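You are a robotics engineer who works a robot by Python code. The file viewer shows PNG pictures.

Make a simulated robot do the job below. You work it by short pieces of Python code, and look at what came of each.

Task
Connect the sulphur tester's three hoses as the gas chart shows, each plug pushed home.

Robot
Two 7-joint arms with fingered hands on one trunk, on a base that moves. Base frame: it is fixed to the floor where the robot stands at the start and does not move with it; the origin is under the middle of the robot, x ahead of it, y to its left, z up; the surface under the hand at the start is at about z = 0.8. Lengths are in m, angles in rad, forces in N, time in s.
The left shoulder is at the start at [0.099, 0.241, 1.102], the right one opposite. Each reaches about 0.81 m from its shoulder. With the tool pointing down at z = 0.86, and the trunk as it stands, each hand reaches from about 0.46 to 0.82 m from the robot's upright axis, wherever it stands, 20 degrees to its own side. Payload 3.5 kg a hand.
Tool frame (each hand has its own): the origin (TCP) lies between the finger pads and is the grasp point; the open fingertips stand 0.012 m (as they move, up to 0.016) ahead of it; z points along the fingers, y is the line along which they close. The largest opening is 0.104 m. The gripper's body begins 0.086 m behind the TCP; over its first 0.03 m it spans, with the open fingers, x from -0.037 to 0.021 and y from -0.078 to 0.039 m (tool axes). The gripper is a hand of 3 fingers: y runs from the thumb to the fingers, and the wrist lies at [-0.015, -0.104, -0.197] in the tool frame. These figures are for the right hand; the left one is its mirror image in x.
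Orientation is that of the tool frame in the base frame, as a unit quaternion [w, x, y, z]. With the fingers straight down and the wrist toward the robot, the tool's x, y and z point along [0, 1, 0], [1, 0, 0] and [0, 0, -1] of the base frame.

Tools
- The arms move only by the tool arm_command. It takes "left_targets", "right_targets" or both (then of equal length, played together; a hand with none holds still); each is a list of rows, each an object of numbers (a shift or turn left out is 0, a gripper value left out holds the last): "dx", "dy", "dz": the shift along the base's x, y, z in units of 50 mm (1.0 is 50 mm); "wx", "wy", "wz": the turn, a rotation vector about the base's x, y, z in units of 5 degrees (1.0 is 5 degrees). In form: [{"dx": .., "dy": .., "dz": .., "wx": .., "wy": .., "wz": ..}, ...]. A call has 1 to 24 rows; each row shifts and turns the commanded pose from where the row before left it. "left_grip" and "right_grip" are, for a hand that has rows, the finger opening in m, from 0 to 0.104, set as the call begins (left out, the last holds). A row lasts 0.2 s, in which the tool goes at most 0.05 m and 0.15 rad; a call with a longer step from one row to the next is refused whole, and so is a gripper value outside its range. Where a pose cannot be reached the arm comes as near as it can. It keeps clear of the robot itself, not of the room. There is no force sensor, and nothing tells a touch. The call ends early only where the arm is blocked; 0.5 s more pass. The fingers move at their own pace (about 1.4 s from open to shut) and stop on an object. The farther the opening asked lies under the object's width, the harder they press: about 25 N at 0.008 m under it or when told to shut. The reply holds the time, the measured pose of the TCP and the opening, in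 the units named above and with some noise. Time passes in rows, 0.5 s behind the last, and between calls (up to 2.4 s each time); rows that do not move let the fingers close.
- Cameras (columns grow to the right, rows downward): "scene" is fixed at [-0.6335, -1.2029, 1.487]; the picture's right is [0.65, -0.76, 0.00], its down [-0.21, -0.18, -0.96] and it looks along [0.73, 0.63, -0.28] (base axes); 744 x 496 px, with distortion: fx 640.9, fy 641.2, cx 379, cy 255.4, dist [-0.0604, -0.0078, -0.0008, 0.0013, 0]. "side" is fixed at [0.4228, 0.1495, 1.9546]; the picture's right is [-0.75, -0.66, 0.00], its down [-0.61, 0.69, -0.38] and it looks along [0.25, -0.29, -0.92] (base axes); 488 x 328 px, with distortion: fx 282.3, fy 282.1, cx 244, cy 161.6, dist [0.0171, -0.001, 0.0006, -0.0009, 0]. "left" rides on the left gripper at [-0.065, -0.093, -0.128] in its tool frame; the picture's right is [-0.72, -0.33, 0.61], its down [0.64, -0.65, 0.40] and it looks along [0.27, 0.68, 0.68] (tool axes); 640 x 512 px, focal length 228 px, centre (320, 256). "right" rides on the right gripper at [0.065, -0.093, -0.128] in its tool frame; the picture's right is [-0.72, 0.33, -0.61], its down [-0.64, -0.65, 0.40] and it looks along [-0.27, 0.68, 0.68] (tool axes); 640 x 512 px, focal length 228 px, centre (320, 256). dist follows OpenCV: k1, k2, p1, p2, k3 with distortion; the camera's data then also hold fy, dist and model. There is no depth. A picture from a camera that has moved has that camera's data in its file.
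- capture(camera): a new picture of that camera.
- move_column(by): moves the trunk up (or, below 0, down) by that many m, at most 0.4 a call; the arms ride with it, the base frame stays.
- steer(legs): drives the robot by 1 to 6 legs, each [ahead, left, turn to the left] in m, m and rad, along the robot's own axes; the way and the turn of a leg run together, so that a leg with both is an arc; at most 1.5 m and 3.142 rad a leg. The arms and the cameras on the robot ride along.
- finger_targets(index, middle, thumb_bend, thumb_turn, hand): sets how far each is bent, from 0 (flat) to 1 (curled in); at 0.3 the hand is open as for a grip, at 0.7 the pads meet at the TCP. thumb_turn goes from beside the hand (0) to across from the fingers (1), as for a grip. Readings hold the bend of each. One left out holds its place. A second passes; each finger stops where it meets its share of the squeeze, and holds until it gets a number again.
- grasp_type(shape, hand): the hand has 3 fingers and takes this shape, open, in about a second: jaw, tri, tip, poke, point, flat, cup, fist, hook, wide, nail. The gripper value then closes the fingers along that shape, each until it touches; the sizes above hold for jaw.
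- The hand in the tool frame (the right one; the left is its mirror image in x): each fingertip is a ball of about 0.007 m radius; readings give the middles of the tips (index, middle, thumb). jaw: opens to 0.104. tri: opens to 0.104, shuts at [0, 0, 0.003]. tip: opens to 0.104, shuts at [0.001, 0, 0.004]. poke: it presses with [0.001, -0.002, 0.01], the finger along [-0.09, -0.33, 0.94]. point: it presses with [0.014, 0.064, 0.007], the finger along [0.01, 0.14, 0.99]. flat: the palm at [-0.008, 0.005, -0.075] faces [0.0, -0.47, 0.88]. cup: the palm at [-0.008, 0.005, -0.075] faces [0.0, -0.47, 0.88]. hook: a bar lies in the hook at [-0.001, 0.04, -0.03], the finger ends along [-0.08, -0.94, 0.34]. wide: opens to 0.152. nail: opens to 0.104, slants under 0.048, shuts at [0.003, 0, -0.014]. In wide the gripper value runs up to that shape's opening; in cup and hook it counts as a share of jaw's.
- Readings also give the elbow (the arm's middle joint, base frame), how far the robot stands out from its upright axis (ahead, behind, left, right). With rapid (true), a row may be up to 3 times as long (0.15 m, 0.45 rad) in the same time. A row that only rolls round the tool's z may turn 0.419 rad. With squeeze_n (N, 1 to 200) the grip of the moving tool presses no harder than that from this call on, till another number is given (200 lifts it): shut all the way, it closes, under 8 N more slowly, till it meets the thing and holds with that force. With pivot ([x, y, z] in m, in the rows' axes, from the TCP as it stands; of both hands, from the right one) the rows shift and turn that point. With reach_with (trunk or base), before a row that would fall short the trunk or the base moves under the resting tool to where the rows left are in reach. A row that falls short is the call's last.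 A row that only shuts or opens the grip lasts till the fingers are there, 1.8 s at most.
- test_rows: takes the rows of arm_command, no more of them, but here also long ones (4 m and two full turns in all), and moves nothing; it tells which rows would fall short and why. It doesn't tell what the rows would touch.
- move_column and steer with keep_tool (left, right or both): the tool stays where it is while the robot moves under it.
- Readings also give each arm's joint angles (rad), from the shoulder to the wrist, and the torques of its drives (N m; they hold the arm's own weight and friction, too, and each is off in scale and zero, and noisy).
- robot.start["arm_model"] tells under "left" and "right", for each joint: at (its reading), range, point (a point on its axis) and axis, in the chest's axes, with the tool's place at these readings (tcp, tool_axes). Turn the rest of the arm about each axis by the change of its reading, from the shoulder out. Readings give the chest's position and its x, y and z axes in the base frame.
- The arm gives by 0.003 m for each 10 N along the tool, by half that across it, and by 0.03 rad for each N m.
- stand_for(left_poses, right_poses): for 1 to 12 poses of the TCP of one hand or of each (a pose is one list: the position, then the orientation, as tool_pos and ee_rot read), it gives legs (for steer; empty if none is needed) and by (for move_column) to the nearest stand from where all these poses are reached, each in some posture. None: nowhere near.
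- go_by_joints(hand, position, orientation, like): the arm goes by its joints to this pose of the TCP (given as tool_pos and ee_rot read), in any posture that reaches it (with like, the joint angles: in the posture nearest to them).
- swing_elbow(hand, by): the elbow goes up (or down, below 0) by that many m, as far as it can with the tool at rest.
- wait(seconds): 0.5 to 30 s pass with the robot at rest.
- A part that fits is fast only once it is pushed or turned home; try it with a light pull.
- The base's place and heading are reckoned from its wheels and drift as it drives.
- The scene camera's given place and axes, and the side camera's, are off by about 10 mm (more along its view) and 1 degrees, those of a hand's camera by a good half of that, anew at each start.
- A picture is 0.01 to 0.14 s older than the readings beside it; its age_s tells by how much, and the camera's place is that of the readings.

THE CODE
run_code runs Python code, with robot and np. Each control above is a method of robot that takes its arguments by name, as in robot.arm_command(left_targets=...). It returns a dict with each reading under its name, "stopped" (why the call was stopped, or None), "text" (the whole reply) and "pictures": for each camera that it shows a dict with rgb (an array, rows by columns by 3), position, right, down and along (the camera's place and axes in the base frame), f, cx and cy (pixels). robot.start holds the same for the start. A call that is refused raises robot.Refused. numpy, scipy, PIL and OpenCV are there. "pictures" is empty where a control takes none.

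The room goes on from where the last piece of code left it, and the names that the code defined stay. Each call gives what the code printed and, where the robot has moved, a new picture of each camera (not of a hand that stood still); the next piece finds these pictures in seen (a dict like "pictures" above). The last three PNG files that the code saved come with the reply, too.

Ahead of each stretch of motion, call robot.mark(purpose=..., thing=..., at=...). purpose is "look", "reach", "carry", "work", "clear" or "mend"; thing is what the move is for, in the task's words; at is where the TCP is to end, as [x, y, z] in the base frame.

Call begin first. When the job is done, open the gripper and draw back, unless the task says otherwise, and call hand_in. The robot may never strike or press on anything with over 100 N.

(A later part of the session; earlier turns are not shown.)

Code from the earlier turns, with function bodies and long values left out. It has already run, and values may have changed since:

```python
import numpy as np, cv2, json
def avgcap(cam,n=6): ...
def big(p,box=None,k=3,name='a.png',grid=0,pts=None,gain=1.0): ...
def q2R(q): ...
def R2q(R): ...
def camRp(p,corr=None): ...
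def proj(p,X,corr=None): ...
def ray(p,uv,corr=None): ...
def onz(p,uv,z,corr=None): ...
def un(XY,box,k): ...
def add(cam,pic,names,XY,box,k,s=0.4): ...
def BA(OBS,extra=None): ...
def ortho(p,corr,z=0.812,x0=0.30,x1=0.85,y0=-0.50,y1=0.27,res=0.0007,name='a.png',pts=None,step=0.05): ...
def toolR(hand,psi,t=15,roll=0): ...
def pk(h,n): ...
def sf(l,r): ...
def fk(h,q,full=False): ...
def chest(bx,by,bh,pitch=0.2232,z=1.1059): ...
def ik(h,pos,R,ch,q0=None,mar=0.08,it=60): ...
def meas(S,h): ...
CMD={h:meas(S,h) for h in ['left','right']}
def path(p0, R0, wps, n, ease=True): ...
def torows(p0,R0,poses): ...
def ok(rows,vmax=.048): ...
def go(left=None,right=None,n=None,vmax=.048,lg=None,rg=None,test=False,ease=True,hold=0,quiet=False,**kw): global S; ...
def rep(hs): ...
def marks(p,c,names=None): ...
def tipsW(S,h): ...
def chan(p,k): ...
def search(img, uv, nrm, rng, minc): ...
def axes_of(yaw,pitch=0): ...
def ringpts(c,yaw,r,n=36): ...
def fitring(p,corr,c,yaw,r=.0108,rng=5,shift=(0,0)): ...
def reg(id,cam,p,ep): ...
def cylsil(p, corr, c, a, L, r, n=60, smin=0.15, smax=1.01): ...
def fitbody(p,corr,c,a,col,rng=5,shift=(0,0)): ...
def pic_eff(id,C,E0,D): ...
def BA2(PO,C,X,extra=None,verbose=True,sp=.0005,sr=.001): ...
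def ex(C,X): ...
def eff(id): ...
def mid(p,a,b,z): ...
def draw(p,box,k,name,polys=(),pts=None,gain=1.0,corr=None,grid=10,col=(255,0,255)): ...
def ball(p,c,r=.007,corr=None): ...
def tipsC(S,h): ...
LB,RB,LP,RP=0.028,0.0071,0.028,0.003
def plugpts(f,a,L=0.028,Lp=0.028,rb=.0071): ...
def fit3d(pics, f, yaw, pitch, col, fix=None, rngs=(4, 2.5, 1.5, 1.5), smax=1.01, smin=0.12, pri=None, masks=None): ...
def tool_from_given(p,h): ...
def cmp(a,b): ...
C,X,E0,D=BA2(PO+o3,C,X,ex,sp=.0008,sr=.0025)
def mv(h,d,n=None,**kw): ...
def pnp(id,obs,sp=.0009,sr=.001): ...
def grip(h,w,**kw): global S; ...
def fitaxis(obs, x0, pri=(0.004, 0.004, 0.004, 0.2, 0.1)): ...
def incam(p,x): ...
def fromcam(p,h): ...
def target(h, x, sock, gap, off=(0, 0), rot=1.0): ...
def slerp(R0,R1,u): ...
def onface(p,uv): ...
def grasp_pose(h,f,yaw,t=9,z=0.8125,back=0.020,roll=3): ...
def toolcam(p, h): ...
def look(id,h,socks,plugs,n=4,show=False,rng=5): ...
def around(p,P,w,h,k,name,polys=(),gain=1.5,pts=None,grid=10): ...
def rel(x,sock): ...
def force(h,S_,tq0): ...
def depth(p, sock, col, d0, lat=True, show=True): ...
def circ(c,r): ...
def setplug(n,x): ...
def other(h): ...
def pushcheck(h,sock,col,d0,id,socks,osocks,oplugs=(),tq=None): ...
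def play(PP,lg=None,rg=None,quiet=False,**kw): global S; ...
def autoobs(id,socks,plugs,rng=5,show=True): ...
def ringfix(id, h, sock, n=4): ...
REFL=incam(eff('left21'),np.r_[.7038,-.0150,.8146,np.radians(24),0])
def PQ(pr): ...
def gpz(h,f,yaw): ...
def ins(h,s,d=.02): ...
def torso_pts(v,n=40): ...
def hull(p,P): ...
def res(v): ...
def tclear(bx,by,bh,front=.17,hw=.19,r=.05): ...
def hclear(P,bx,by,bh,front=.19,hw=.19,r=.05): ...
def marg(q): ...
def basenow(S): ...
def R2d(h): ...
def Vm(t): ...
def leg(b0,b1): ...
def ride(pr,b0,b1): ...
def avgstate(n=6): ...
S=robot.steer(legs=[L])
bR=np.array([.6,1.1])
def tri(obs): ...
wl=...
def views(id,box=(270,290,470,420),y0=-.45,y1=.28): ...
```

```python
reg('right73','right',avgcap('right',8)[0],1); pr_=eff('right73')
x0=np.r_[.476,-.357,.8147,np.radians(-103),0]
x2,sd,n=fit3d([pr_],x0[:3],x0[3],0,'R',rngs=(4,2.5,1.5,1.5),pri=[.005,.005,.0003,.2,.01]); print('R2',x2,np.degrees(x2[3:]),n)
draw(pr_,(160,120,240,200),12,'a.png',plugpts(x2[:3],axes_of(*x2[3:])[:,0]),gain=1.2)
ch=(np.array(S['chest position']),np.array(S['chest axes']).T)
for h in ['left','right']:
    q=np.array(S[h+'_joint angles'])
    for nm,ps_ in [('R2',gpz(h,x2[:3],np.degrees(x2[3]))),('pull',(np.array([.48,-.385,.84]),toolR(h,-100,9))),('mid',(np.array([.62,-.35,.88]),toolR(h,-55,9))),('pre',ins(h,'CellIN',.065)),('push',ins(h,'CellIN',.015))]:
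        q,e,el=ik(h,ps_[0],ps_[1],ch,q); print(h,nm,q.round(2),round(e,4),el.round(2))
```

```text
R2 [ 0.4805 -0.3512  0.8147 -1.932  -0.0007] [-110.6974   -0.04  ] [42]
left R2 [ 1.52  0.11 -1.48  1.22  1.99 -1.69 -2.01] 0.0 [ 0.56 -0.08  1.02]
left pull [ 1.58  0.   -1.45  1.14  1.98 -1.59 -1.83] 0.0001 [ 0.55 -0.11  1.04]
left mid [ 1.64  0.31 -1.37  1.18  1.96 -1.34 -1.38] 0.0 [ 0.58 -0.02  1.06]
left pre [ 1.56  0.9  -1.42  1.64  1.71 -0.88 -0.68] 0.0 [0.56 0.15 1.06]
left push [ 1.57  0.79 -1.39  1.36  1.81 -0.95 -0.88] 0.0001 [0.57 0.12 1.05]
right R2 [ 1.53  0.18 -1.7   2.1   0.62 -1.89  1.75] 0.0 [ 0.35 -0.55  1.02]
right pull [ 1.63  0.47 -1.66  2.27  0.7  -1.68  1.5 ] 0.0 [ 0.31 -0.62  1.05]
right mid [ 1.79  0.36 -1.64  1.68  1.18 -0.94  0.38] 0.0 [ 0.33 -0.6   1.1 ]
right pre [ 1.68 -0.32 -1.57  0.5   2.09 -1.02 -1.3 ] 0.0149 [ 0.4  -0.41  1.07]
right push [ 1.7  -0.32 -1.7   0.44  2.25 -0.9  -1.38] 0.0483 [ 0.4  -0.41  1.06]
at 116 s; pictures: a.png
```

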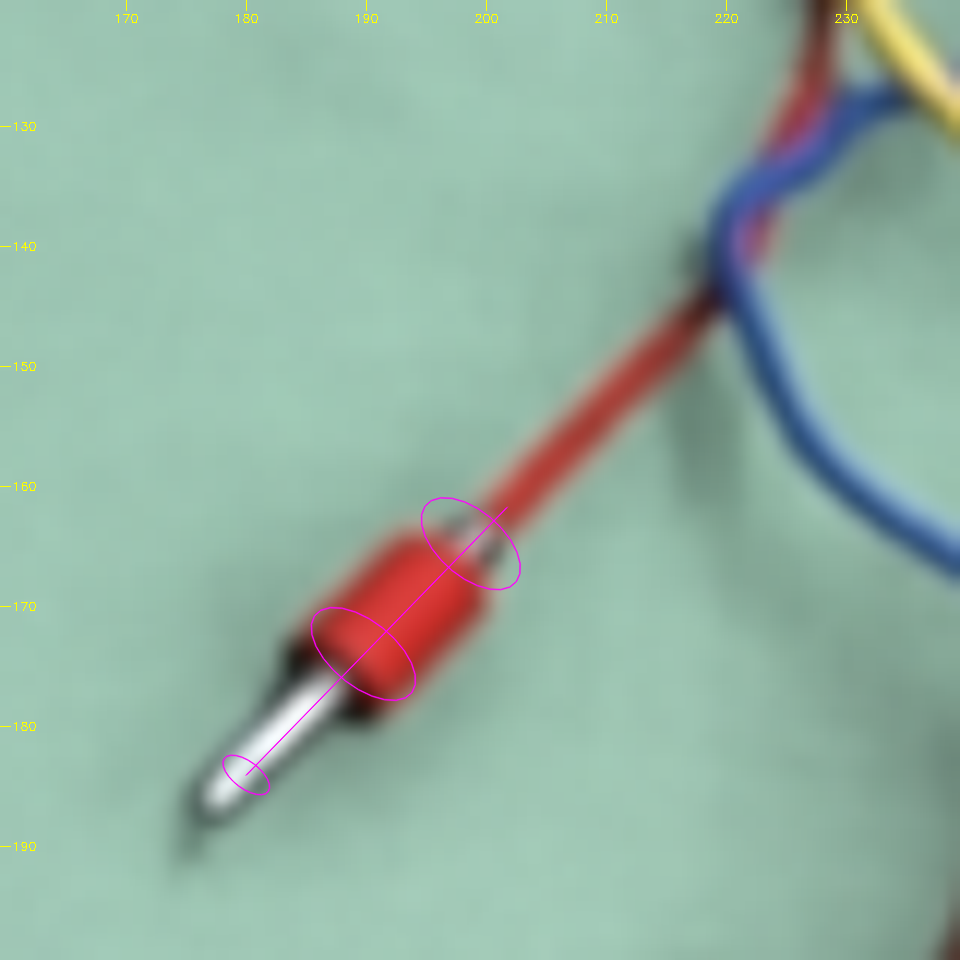

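```python
x2=fitaxis([(pr_,LP,bR+(177.3,186.0),.5,1.),(pr_,0,bR+(187.2,176.2),.5,1.),(pr_,-.038,bR+(200.5,163.2),.5,1.)],x2,pri=(.01,.01,.0003,.3,.01))
gp=gpz('left',x2[:3]+[.0028,0,0],np.degrees(x2[3])); print(gp[0])
robot.mark(purpose='reach',thing='red hose, plug for CELL IN',at=[float(v) for v in gp[0]])
p0,R0=CMD['left']; hv=(gp[0]+[0,0,.05],gp[1])
wl=[(p0+[-.003,-.005,.045],slerp(R0,hv[1],.04)),(np.array([.585,-.12,.91]),slerp(R0,hv[1],.42)),(np.array([.51,-.29,.895]),slerp(R0,hv[1],.87)),hv]
go(left=wl,test=True)
```

```text
front [ 0.4792 -0.358   0.8147] tip [ 0.4689 -0.384   0.8147] yaw,pitch [-111.7   -0.1] sd [0.6 1.1 0.3 0.8 0.6] res [ 0.1 -0.1 -0.1 -0.5  0.   0.5]
[ 0.4911 -0.3352  0.812 ]
23 every row is in reach
left fingertips at the last pose, as now bent (base frame): [[0.472, -0.322, 0.858], [0.466, -0.338, 0.861], [0.51, -0.343, 0.858]]
at 116 s; pictures: scene, side
```

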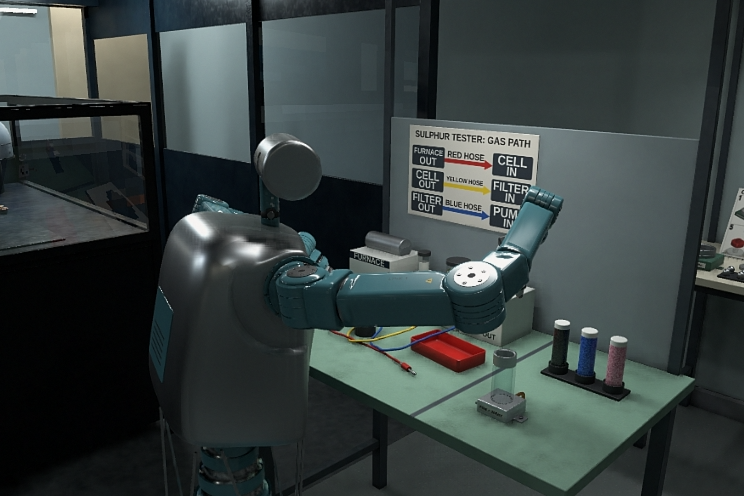

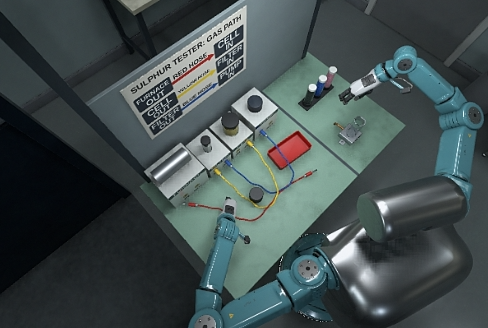

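```python
for id,socks in [('left73',['FurIN','CellIN','PumpOUT']),('left70',['CellIN']),('right73',['FurIN','FurOUT','CellIN','PumpOUT'])]:
    D.pop(id,None); o=autoobs(id,socks,[],show=True)
go(left=wl)
reg('left74','left',avgcap('left',8)[0],1); pl=eff('left74'); print(cmp(toolcam(pl,'left'),CMD['left']))
reg('right74','right',avgcap('right',8)[0],1); pr_=eff('right74')
x2b,sd,n=fit3d([pl],x2[:3],x2[3],0,'R',rngs=(4,2.5,1.5,1.5),pri=[.004,.004,.0002,.2,.005]); print(x2b,np.degrees(x2b[3:]),n)
around(pl,x2[:3]-axes_of(x2[3])[:,0]*.005,45,40,11,'a.png',plugpts(x2b[:3],axes_of(*x2b[3:])[:,0]),gain=1.7)
big(pl,(300,0,640,330),3,'b.png',grid=20,gain=1.4)
```

```text
left73 FurIN [197.1 376.1] 1.00 0.11 [ 1.  -5.2]
  left73 CellIN [242.4 153.4] 1.00 0.05 [ 0.8 -2. ]
  left73 PumpOUT [260.6  59.1] 1.00 0.65 [ 0.3 -2.4]
  left70 CellIN [346.1 326.7] 1.00 0.07 [ 0.3 -3.2]
  right73 FurIN [327.1 111.6] 1.00 0.32 [0.6 1.6]
  right73 FurOUT [326.4 123.8] 1.00 0.32 [0.2 1.8]
  right73 CellIN [325.2 179.6] 1.00 0.11 [0.2 1.6]
  right73 PumpOUT [323.3 246.6] 1.00 0.14 [-0.2  2. ]
left pos [ 0.4893 -0.3355  0.8612] err mm [-1.8 -0.3 -0.8] deg [ 0.09 -0.01  0.26] w 0.0277 
  tips [[-0.006, 0.0211, 0.0044], [0.0114, 0.0211, 0.0042], [0.0002, -0.022, 0.0025]] 
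  q [1.56, 0.086, -1.363, 1.225, 1.995, -1.799, -1.934] tq [13.51, -0.75, 6.73, 0.09, 0.68, -0.31, -0.04]
t 120.7 chest [0.1731, -0.1815, 1.1051]
(array([-3. , -0.2,  0. ]), array([ 0.15, -0.15,  0.37]))
[ 0.4784 -0.3564  0.8147 -1.9394  0.0002] [-111.1187    0.0088] [37]
at 121 s; pictures: scene, left, side, a.png, b.png
```

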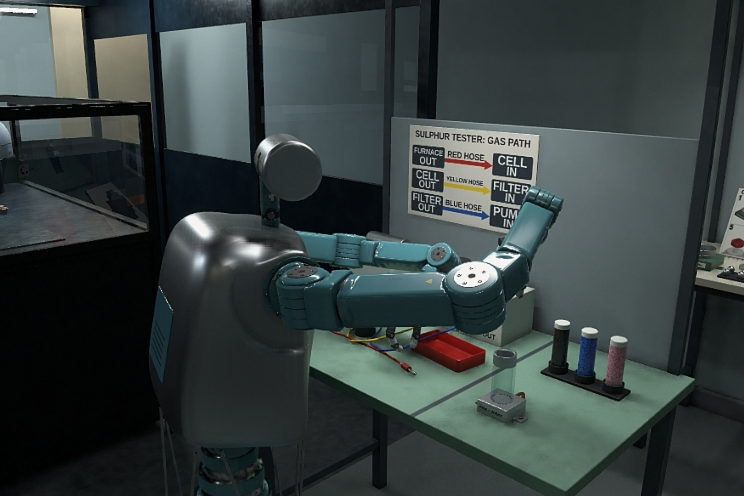

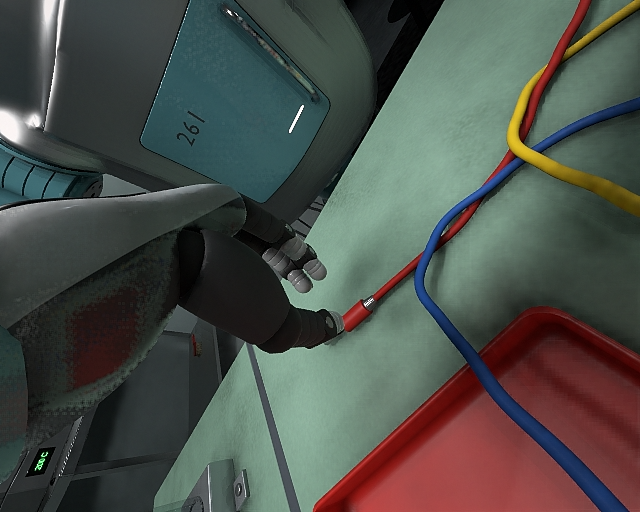

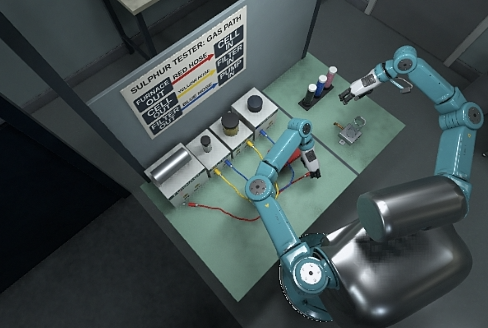

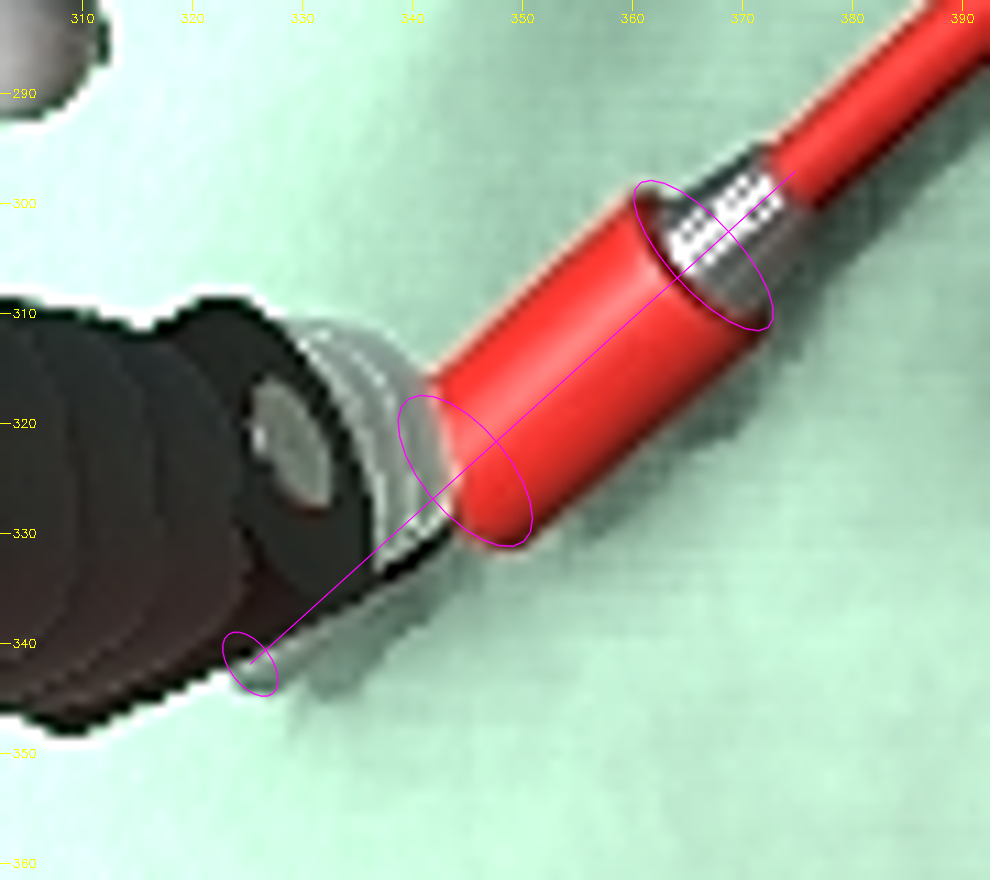

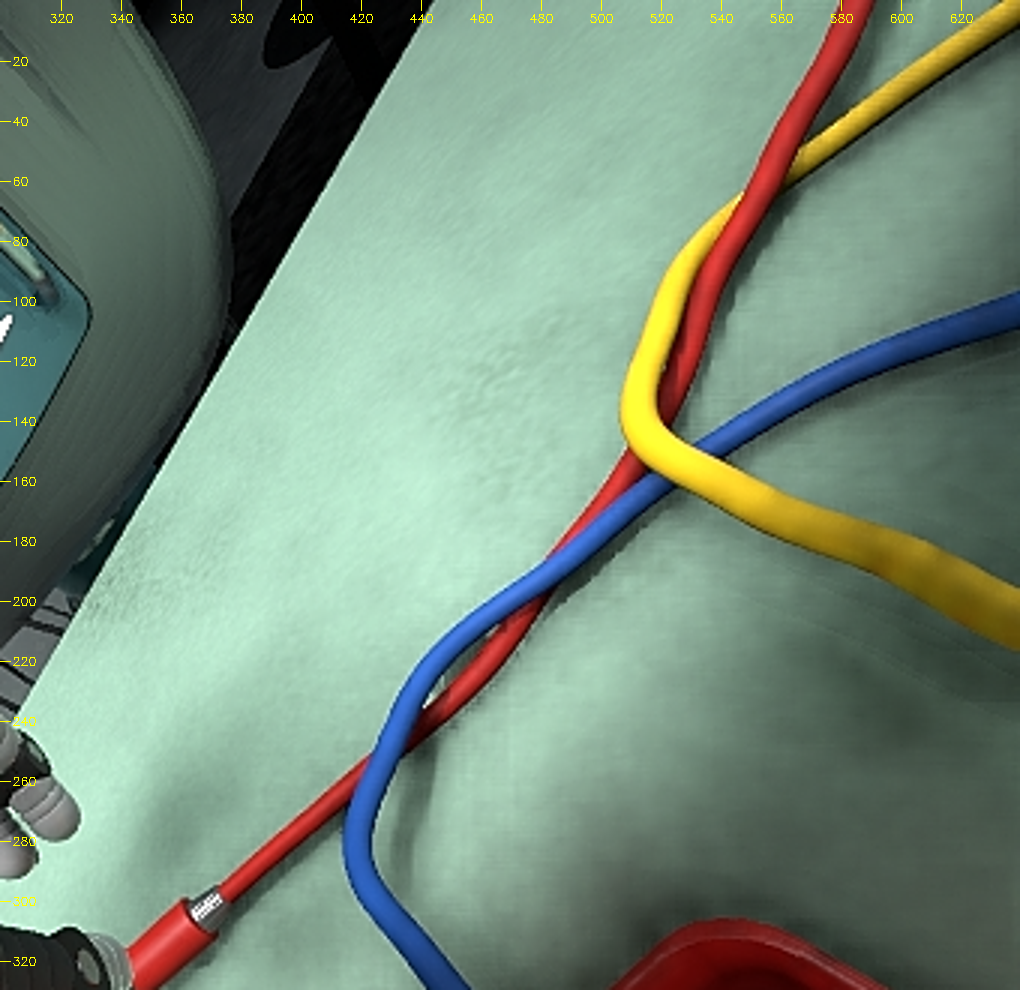

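```python
ref=fromcam(pl,REFL); cor=x2b[:3]-ref[:3]; print(cor,np.degrees(x2b[3]-ref[3]))
yawc=np.degrees(x2[3])+np.degrees(x2b[3]-ref[3])
gp=(np.r_[CMD['left'][0][:2]+cor[:2],.8116],toolR('left',yawc,9,-3)); print(gp[0],yawc)
go(left=[(gp[0]+[0,0,.025],gp[1]),gp],n=4)
reg('left75','left',avgcap('left',6)[0],1); pl=eff('left75'); print(cmp(toolcam(pl,'left'),CMD['left']))
ref=fromcam(pl,REFL); print(ref)
draw(pl,(265,255,365,355),10,'a.png',plugpts(ref[:3],axes_of(*ref[3:])[:,0]),gain=2)
```

```text
[ 0.0011  0.0026 -0.0469] 0.47344325629193035
[ 0.4922 -0.3326  0.8116] -111.21035782902813
left pos [ 0.4912 -0.3336  0.8139] err mm [-1.  -1.   2.3] deg [ 0.06 -0.16 -0.2 ] w 0.028 
  tips [[-0.006, 0.0211, 0.0044], [0.0114, 0.0211, 0.0042], [0.0002, -0.022, 0.0025]] 
  q [1.489, 0.086, -1.417, 1.182, 1.936, -1.744, -2.019] tq [11.18, 0.11, 4.35, 1.0, 0.29, 0.17, 0.0]
t 121.9 chest [0.172, -0.1805, 1.1059]
(array([-2.5, -0.4,  2.4]), array([-0.03, -0.11, -0.08]))
[ 0.479  -0.3566  0.8136 -1.9473  0.0032]
at 122 s; pictures: scene, left, side, a.png
```

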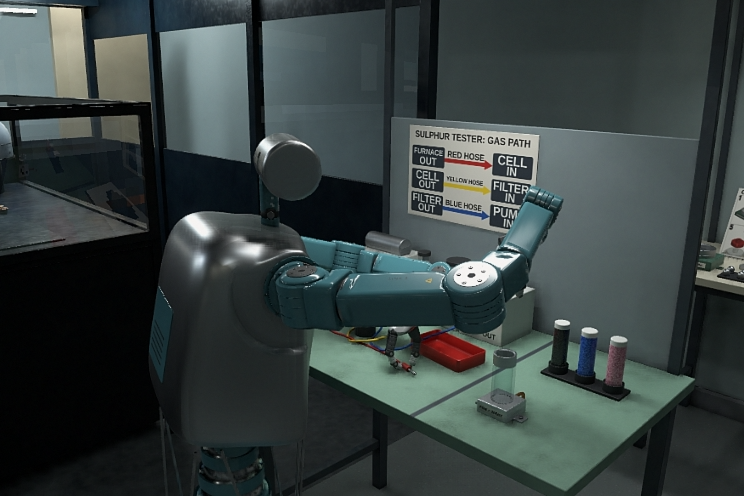

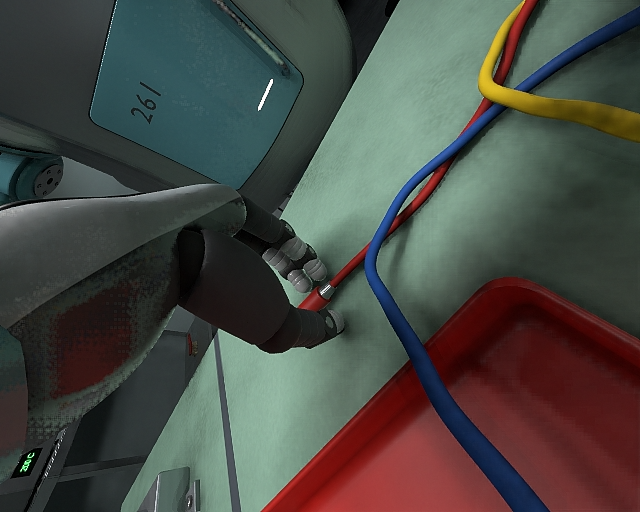

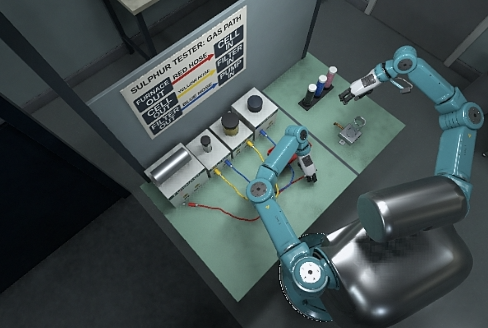

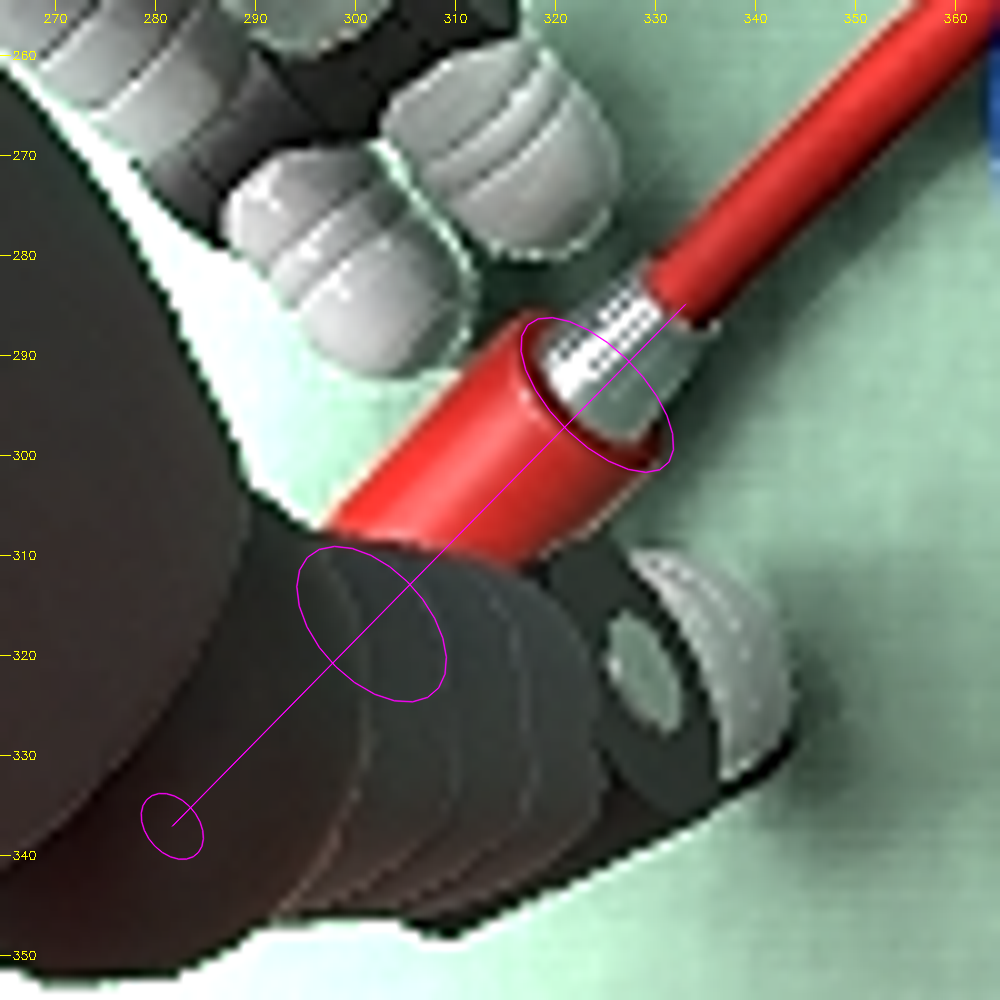

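```python
grip('left',0.0,squeeze_n=9)
robot.mark(purpose='carry',thing='red hose, plug to CELL IN',at=[.72,-.205,.856])
p0,R0=CMD['left']
go(left=[(p0+[-.004,-.004,.014],R0),(np.array([.464,-.385,.834]),toolR('left',-110,9,-3))],n=7)
reg('left76','left',avgcap('left',6)[0],1); pl=eff('left76')
ref=fromcam(pl,REFL)
views('59')
draw(pl,(265,262,355,352),11,'a.png',plugpts(ref[:3],axes_of(*ref[3:])[:,0]),gain=2)
reg('right76','right',avgcap('right',6)[0],1); pr_=eff('right76')
around(pr_,ref[:3],45,45,11,'b.png',plugpts(ref[:3],axes_of(*ref[3:])[:,0]),gain=1.3)
```

```text
left pos [ 0.4915 -0.3339  0.814 ] err mm [-0.7 -1.3  2.4] deg [-0.18 -0.2  -0.09] w 0.0049 
  tips [[-0.0063, 0.0066, 0.004], [0.0112, 0.0084, 0.0033], [0.0012, -0.0147, 0.0026]] 
  q [1.491, 0.086, -1.417, 1.185, 1.934, -1.742, -2.019] tq [10.94, -1.02, 4.07, 0.15, 0.38, -0.14, -0.03]
t 123.4 chest [0.1721, -0.1807, 1.1057]
left pos [ 0.4635 -0.3849  0.8336] err mm [-0.5  0.1 -0.4] deg [ 0.32  0.05 -0.1 ] w 0.0037 
  tips [[-0.0064, 0.009, 0.0037], [0.0111, 0.0091, 0.0051], [-0.0009, -0.0145, 0.0036]] 
  q [1.583, -0.089, -1.499, 1.021, 2.044, -1.689, -1.995] tq [13.29, -0.23, 6.71, 0.47, 0.61, -0.18, 0.0]
t 125.2 chest [0.1722, -0.181, 1.1056]
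at 125 s; pictures: scene, left, side, c.png, a.png, b.png
```

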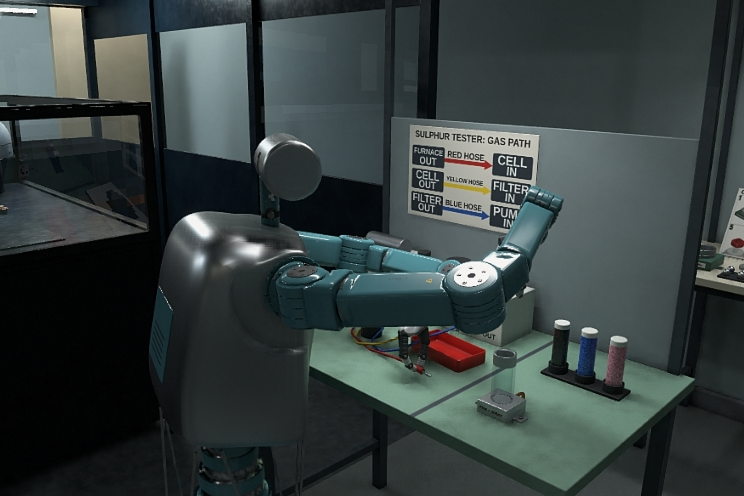

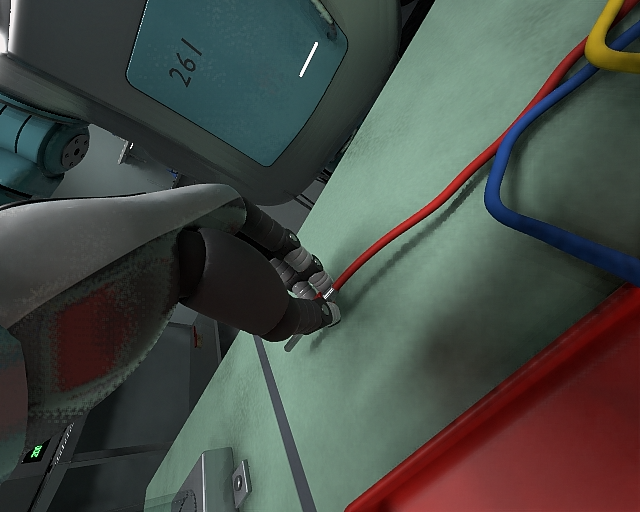

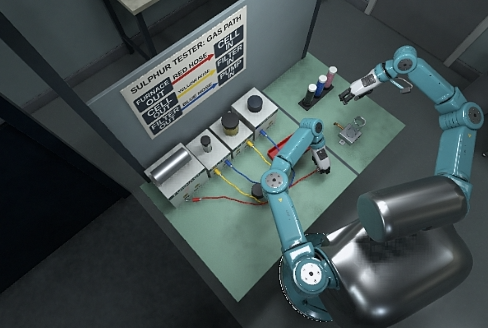

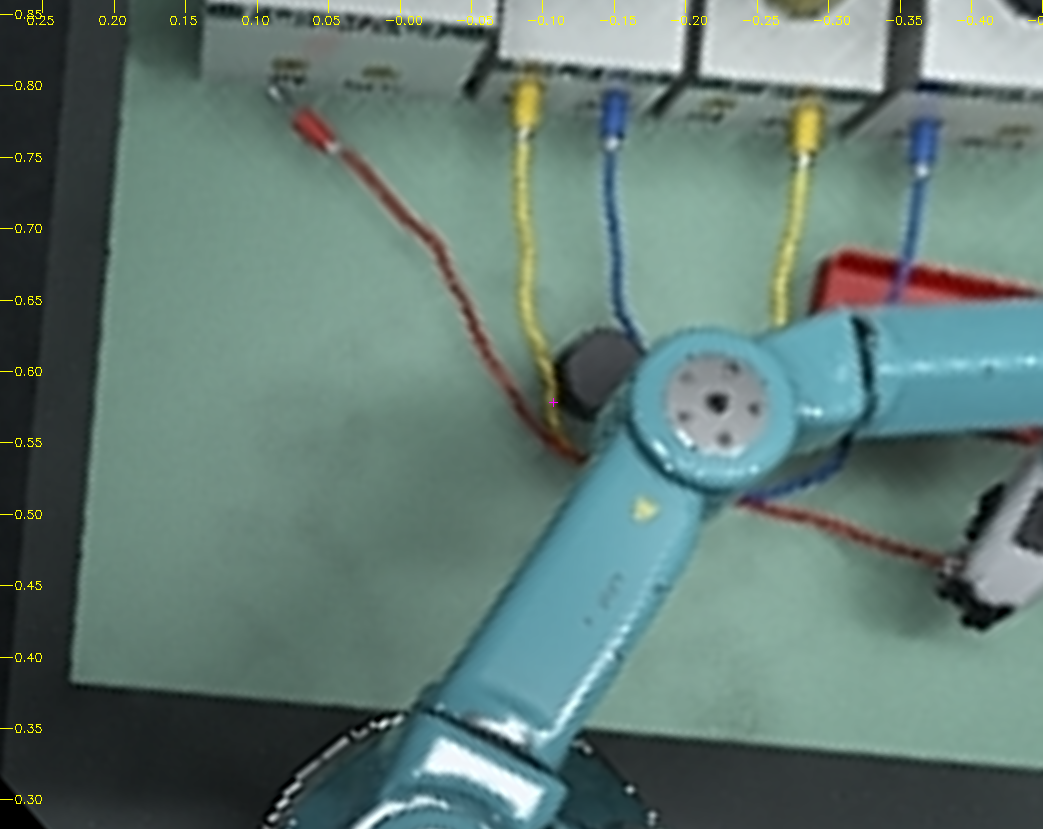

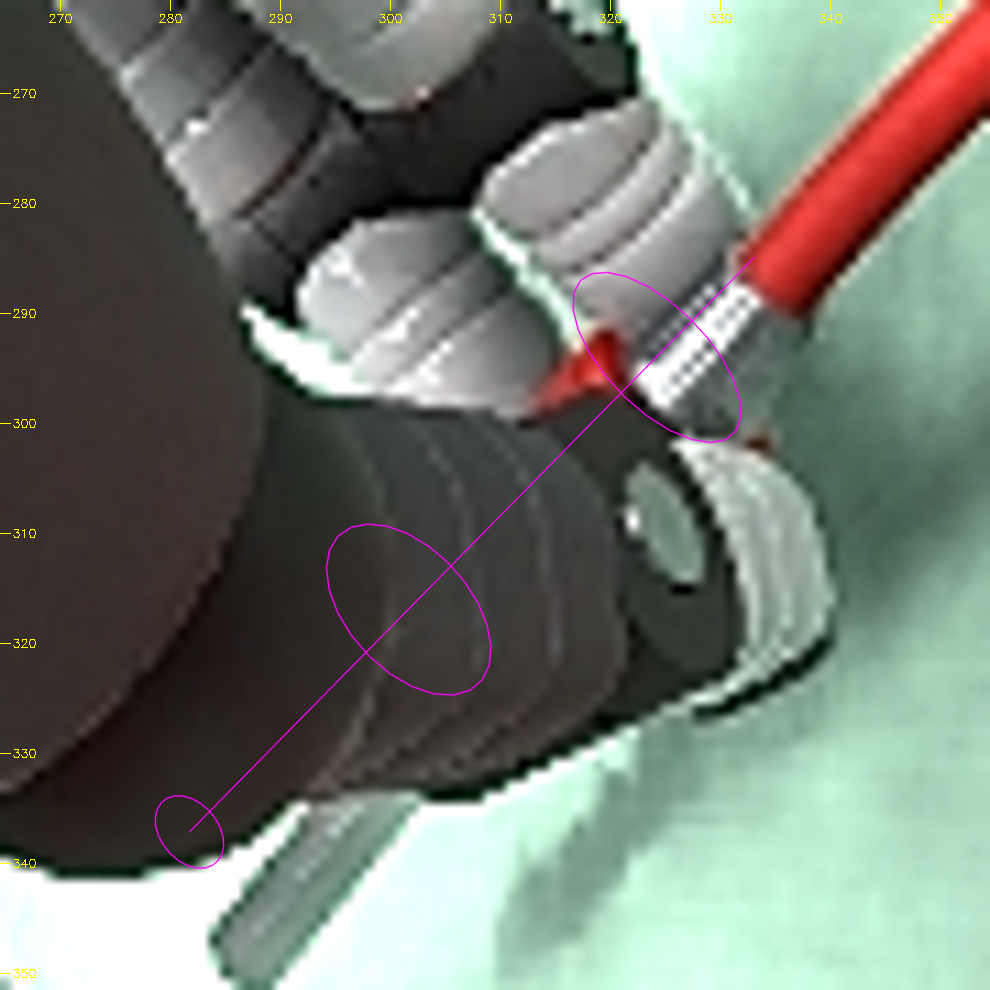

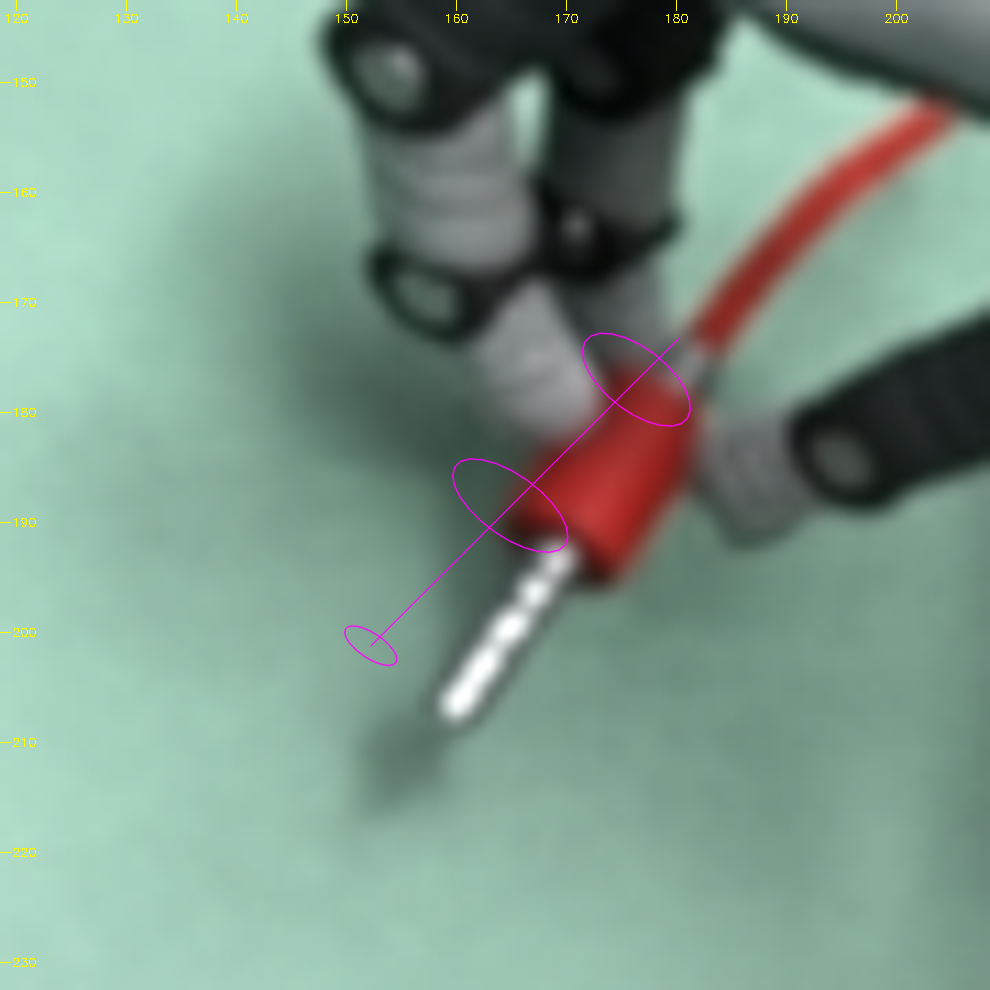

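```python
def puckpts(c): return [circ([c[0],c[1],.8496],.0285),circ([c[0],c[1],.8077],.0285)]
ps=eff('side59'); pc=eff('scene59')
draw(pr_,(200,70,340,200),8,'a.png',puckpts((.594,-.138)),gain=1.3)
draw(pc,(320,315,440,385),9,'b.png',puckpts((.594,-.138)),gain=1.5)
draw(ps,(225,160,300,225),14,'c.png',puckpts((.594,-.138)),gain=1.5)
x=fitaxis([(pl,LP,(286.8,348.5),.4,.8),(pl,-.038,(335.0,287.0),.4,.8),(pr_,LP,bR+(160,206.8),.5,1.),(pr_,0,bR+(169.8,192.5),.5,1.5),(pr_,-.038,bR+(182.3,174.0),.5,1.)],ref,pri=(.003,.003,.002,.2,.1))
print(x[:3]-ref[:3],np.degrees(x[3:]-ref[3:])); HB=incam(pl,x)
```

```text
front [ 0.4589 -0.4094  0.8332] tip [ 0.4523 -0.4366  0.8322] yaw,pitch [-103.7   -2.1] sd [0.3 0.4 0.4 0.6 0.7] res [-0.5  0.7 -0.3  0.6  0.8 -1.5  0.8 -1.1  0.5 -0.8]
[ 0.008  -0.0016 -0.0004] [ 6.6274 -1.9622]
at 125 s; pictures: a.png, b.png, c.png
```

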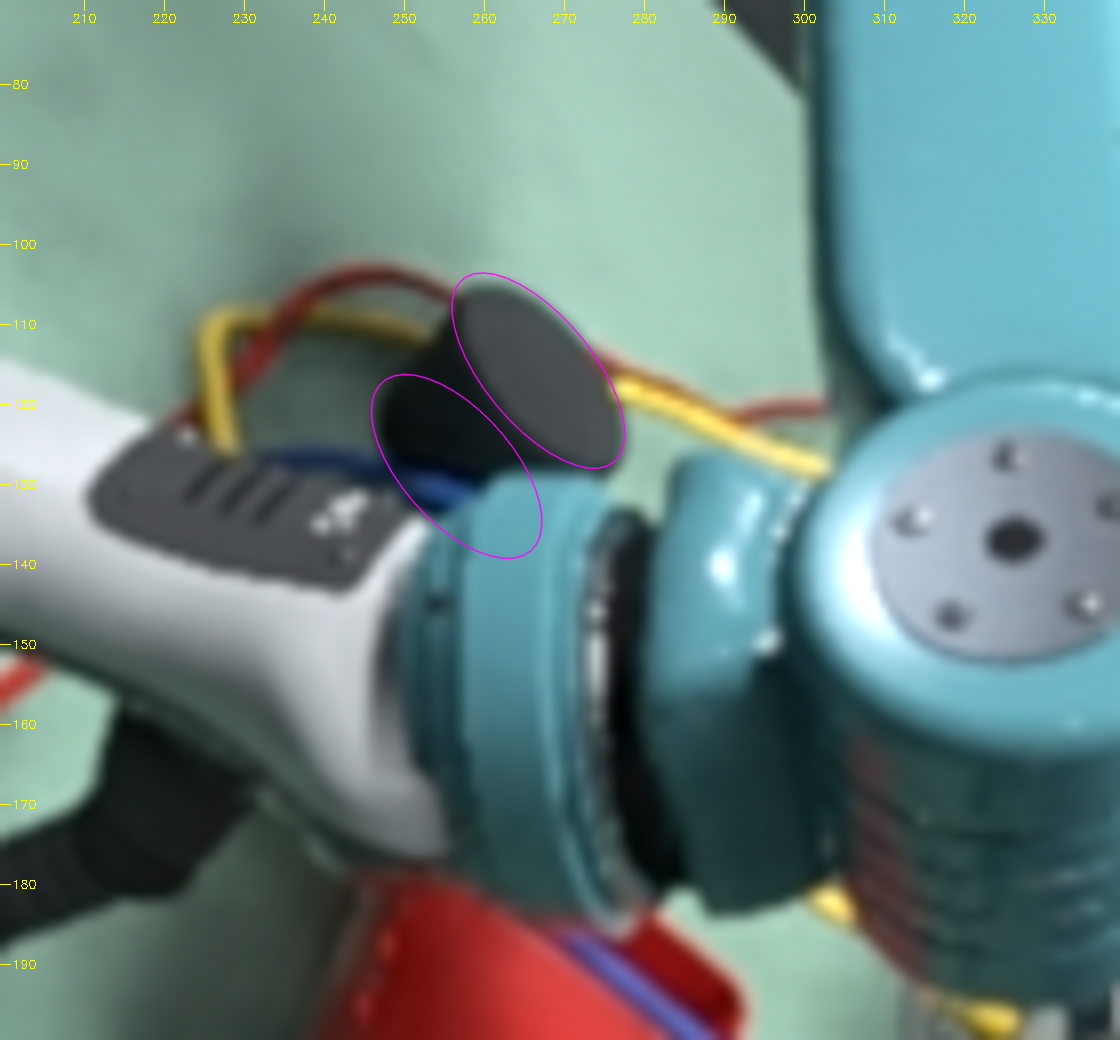

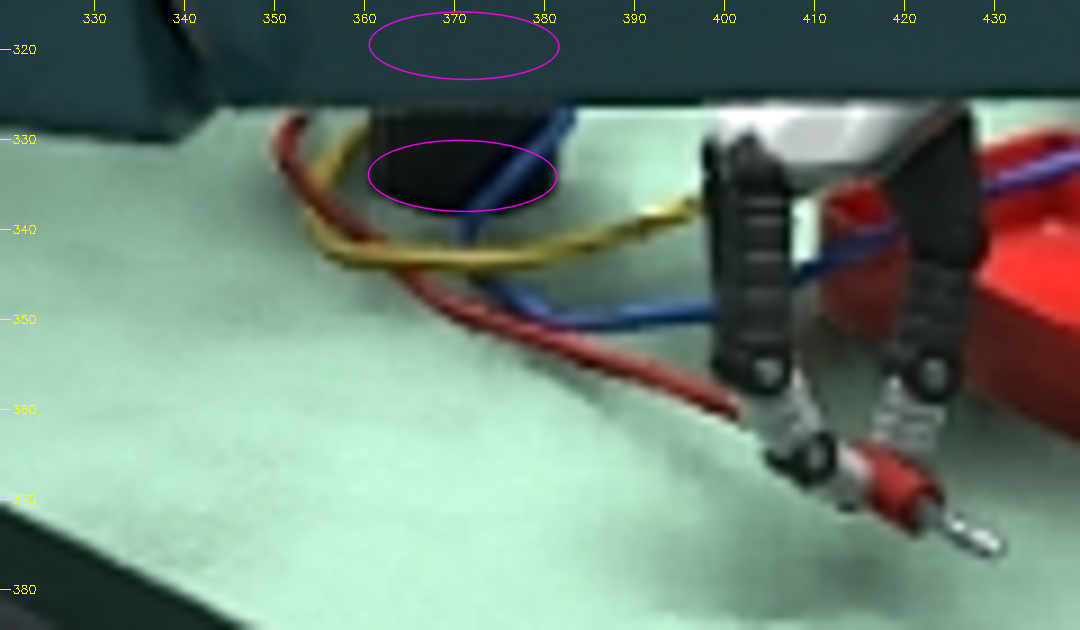

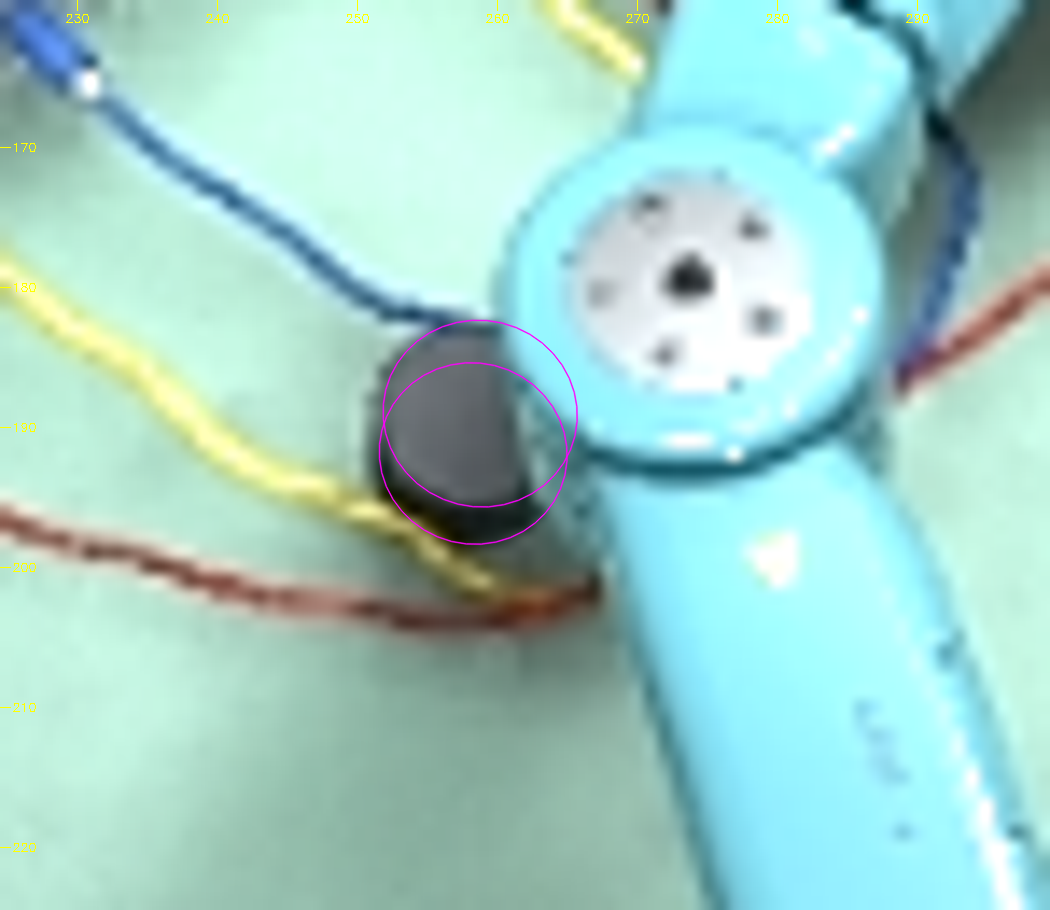

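```python
wl=[(np.array([.48,-.366,.882]),toolR('left',-107,19,-3)),(np.array([.57,-.348,.915]),toolR('left',-78,24,-3))]
go(left=wl,n=9)
reg('left77','left',avgcap('left',6)[0],1); pl=eff('left77'); xx=fromcam(pl,HB)
views('60')
draw(pl,(265,262,355,362),10,'a.png',plugpts(xx[:3],axes_of(*xx[3:])[:,0]),gain=2)
reg('right77','right',avgcap('right',6)[0],1); pr_=eff('right77')
draw(pr_,(190,70,340,220),7,'b.png',puckpts((.594,-.138)),gain=1.3)
```

```text
left pos [ 0.5673 -0.3477  0.9148] err mm [-2.7  0.3 -0.2] deg [-0.11  0.32  0.08] w 0.0037 
  tips [[-0.0064, 0.009, 0.0037], [0.0111, 0.0091, 0.0051], [-0.0009, -0.0145, 0.0036]] 
  q [1.613, 0.405, -1.306, 1.407, 2.086, -1.354, -1.716] tq [14.69, 0.55, 7.2, 0.36, 0.65, 0.16, -0.01]
t 127.5 chest [0.1736, -0.1813, 1.1054]
at 134 s; pictures: scene, left, side, c.png, a.png, b.png
```

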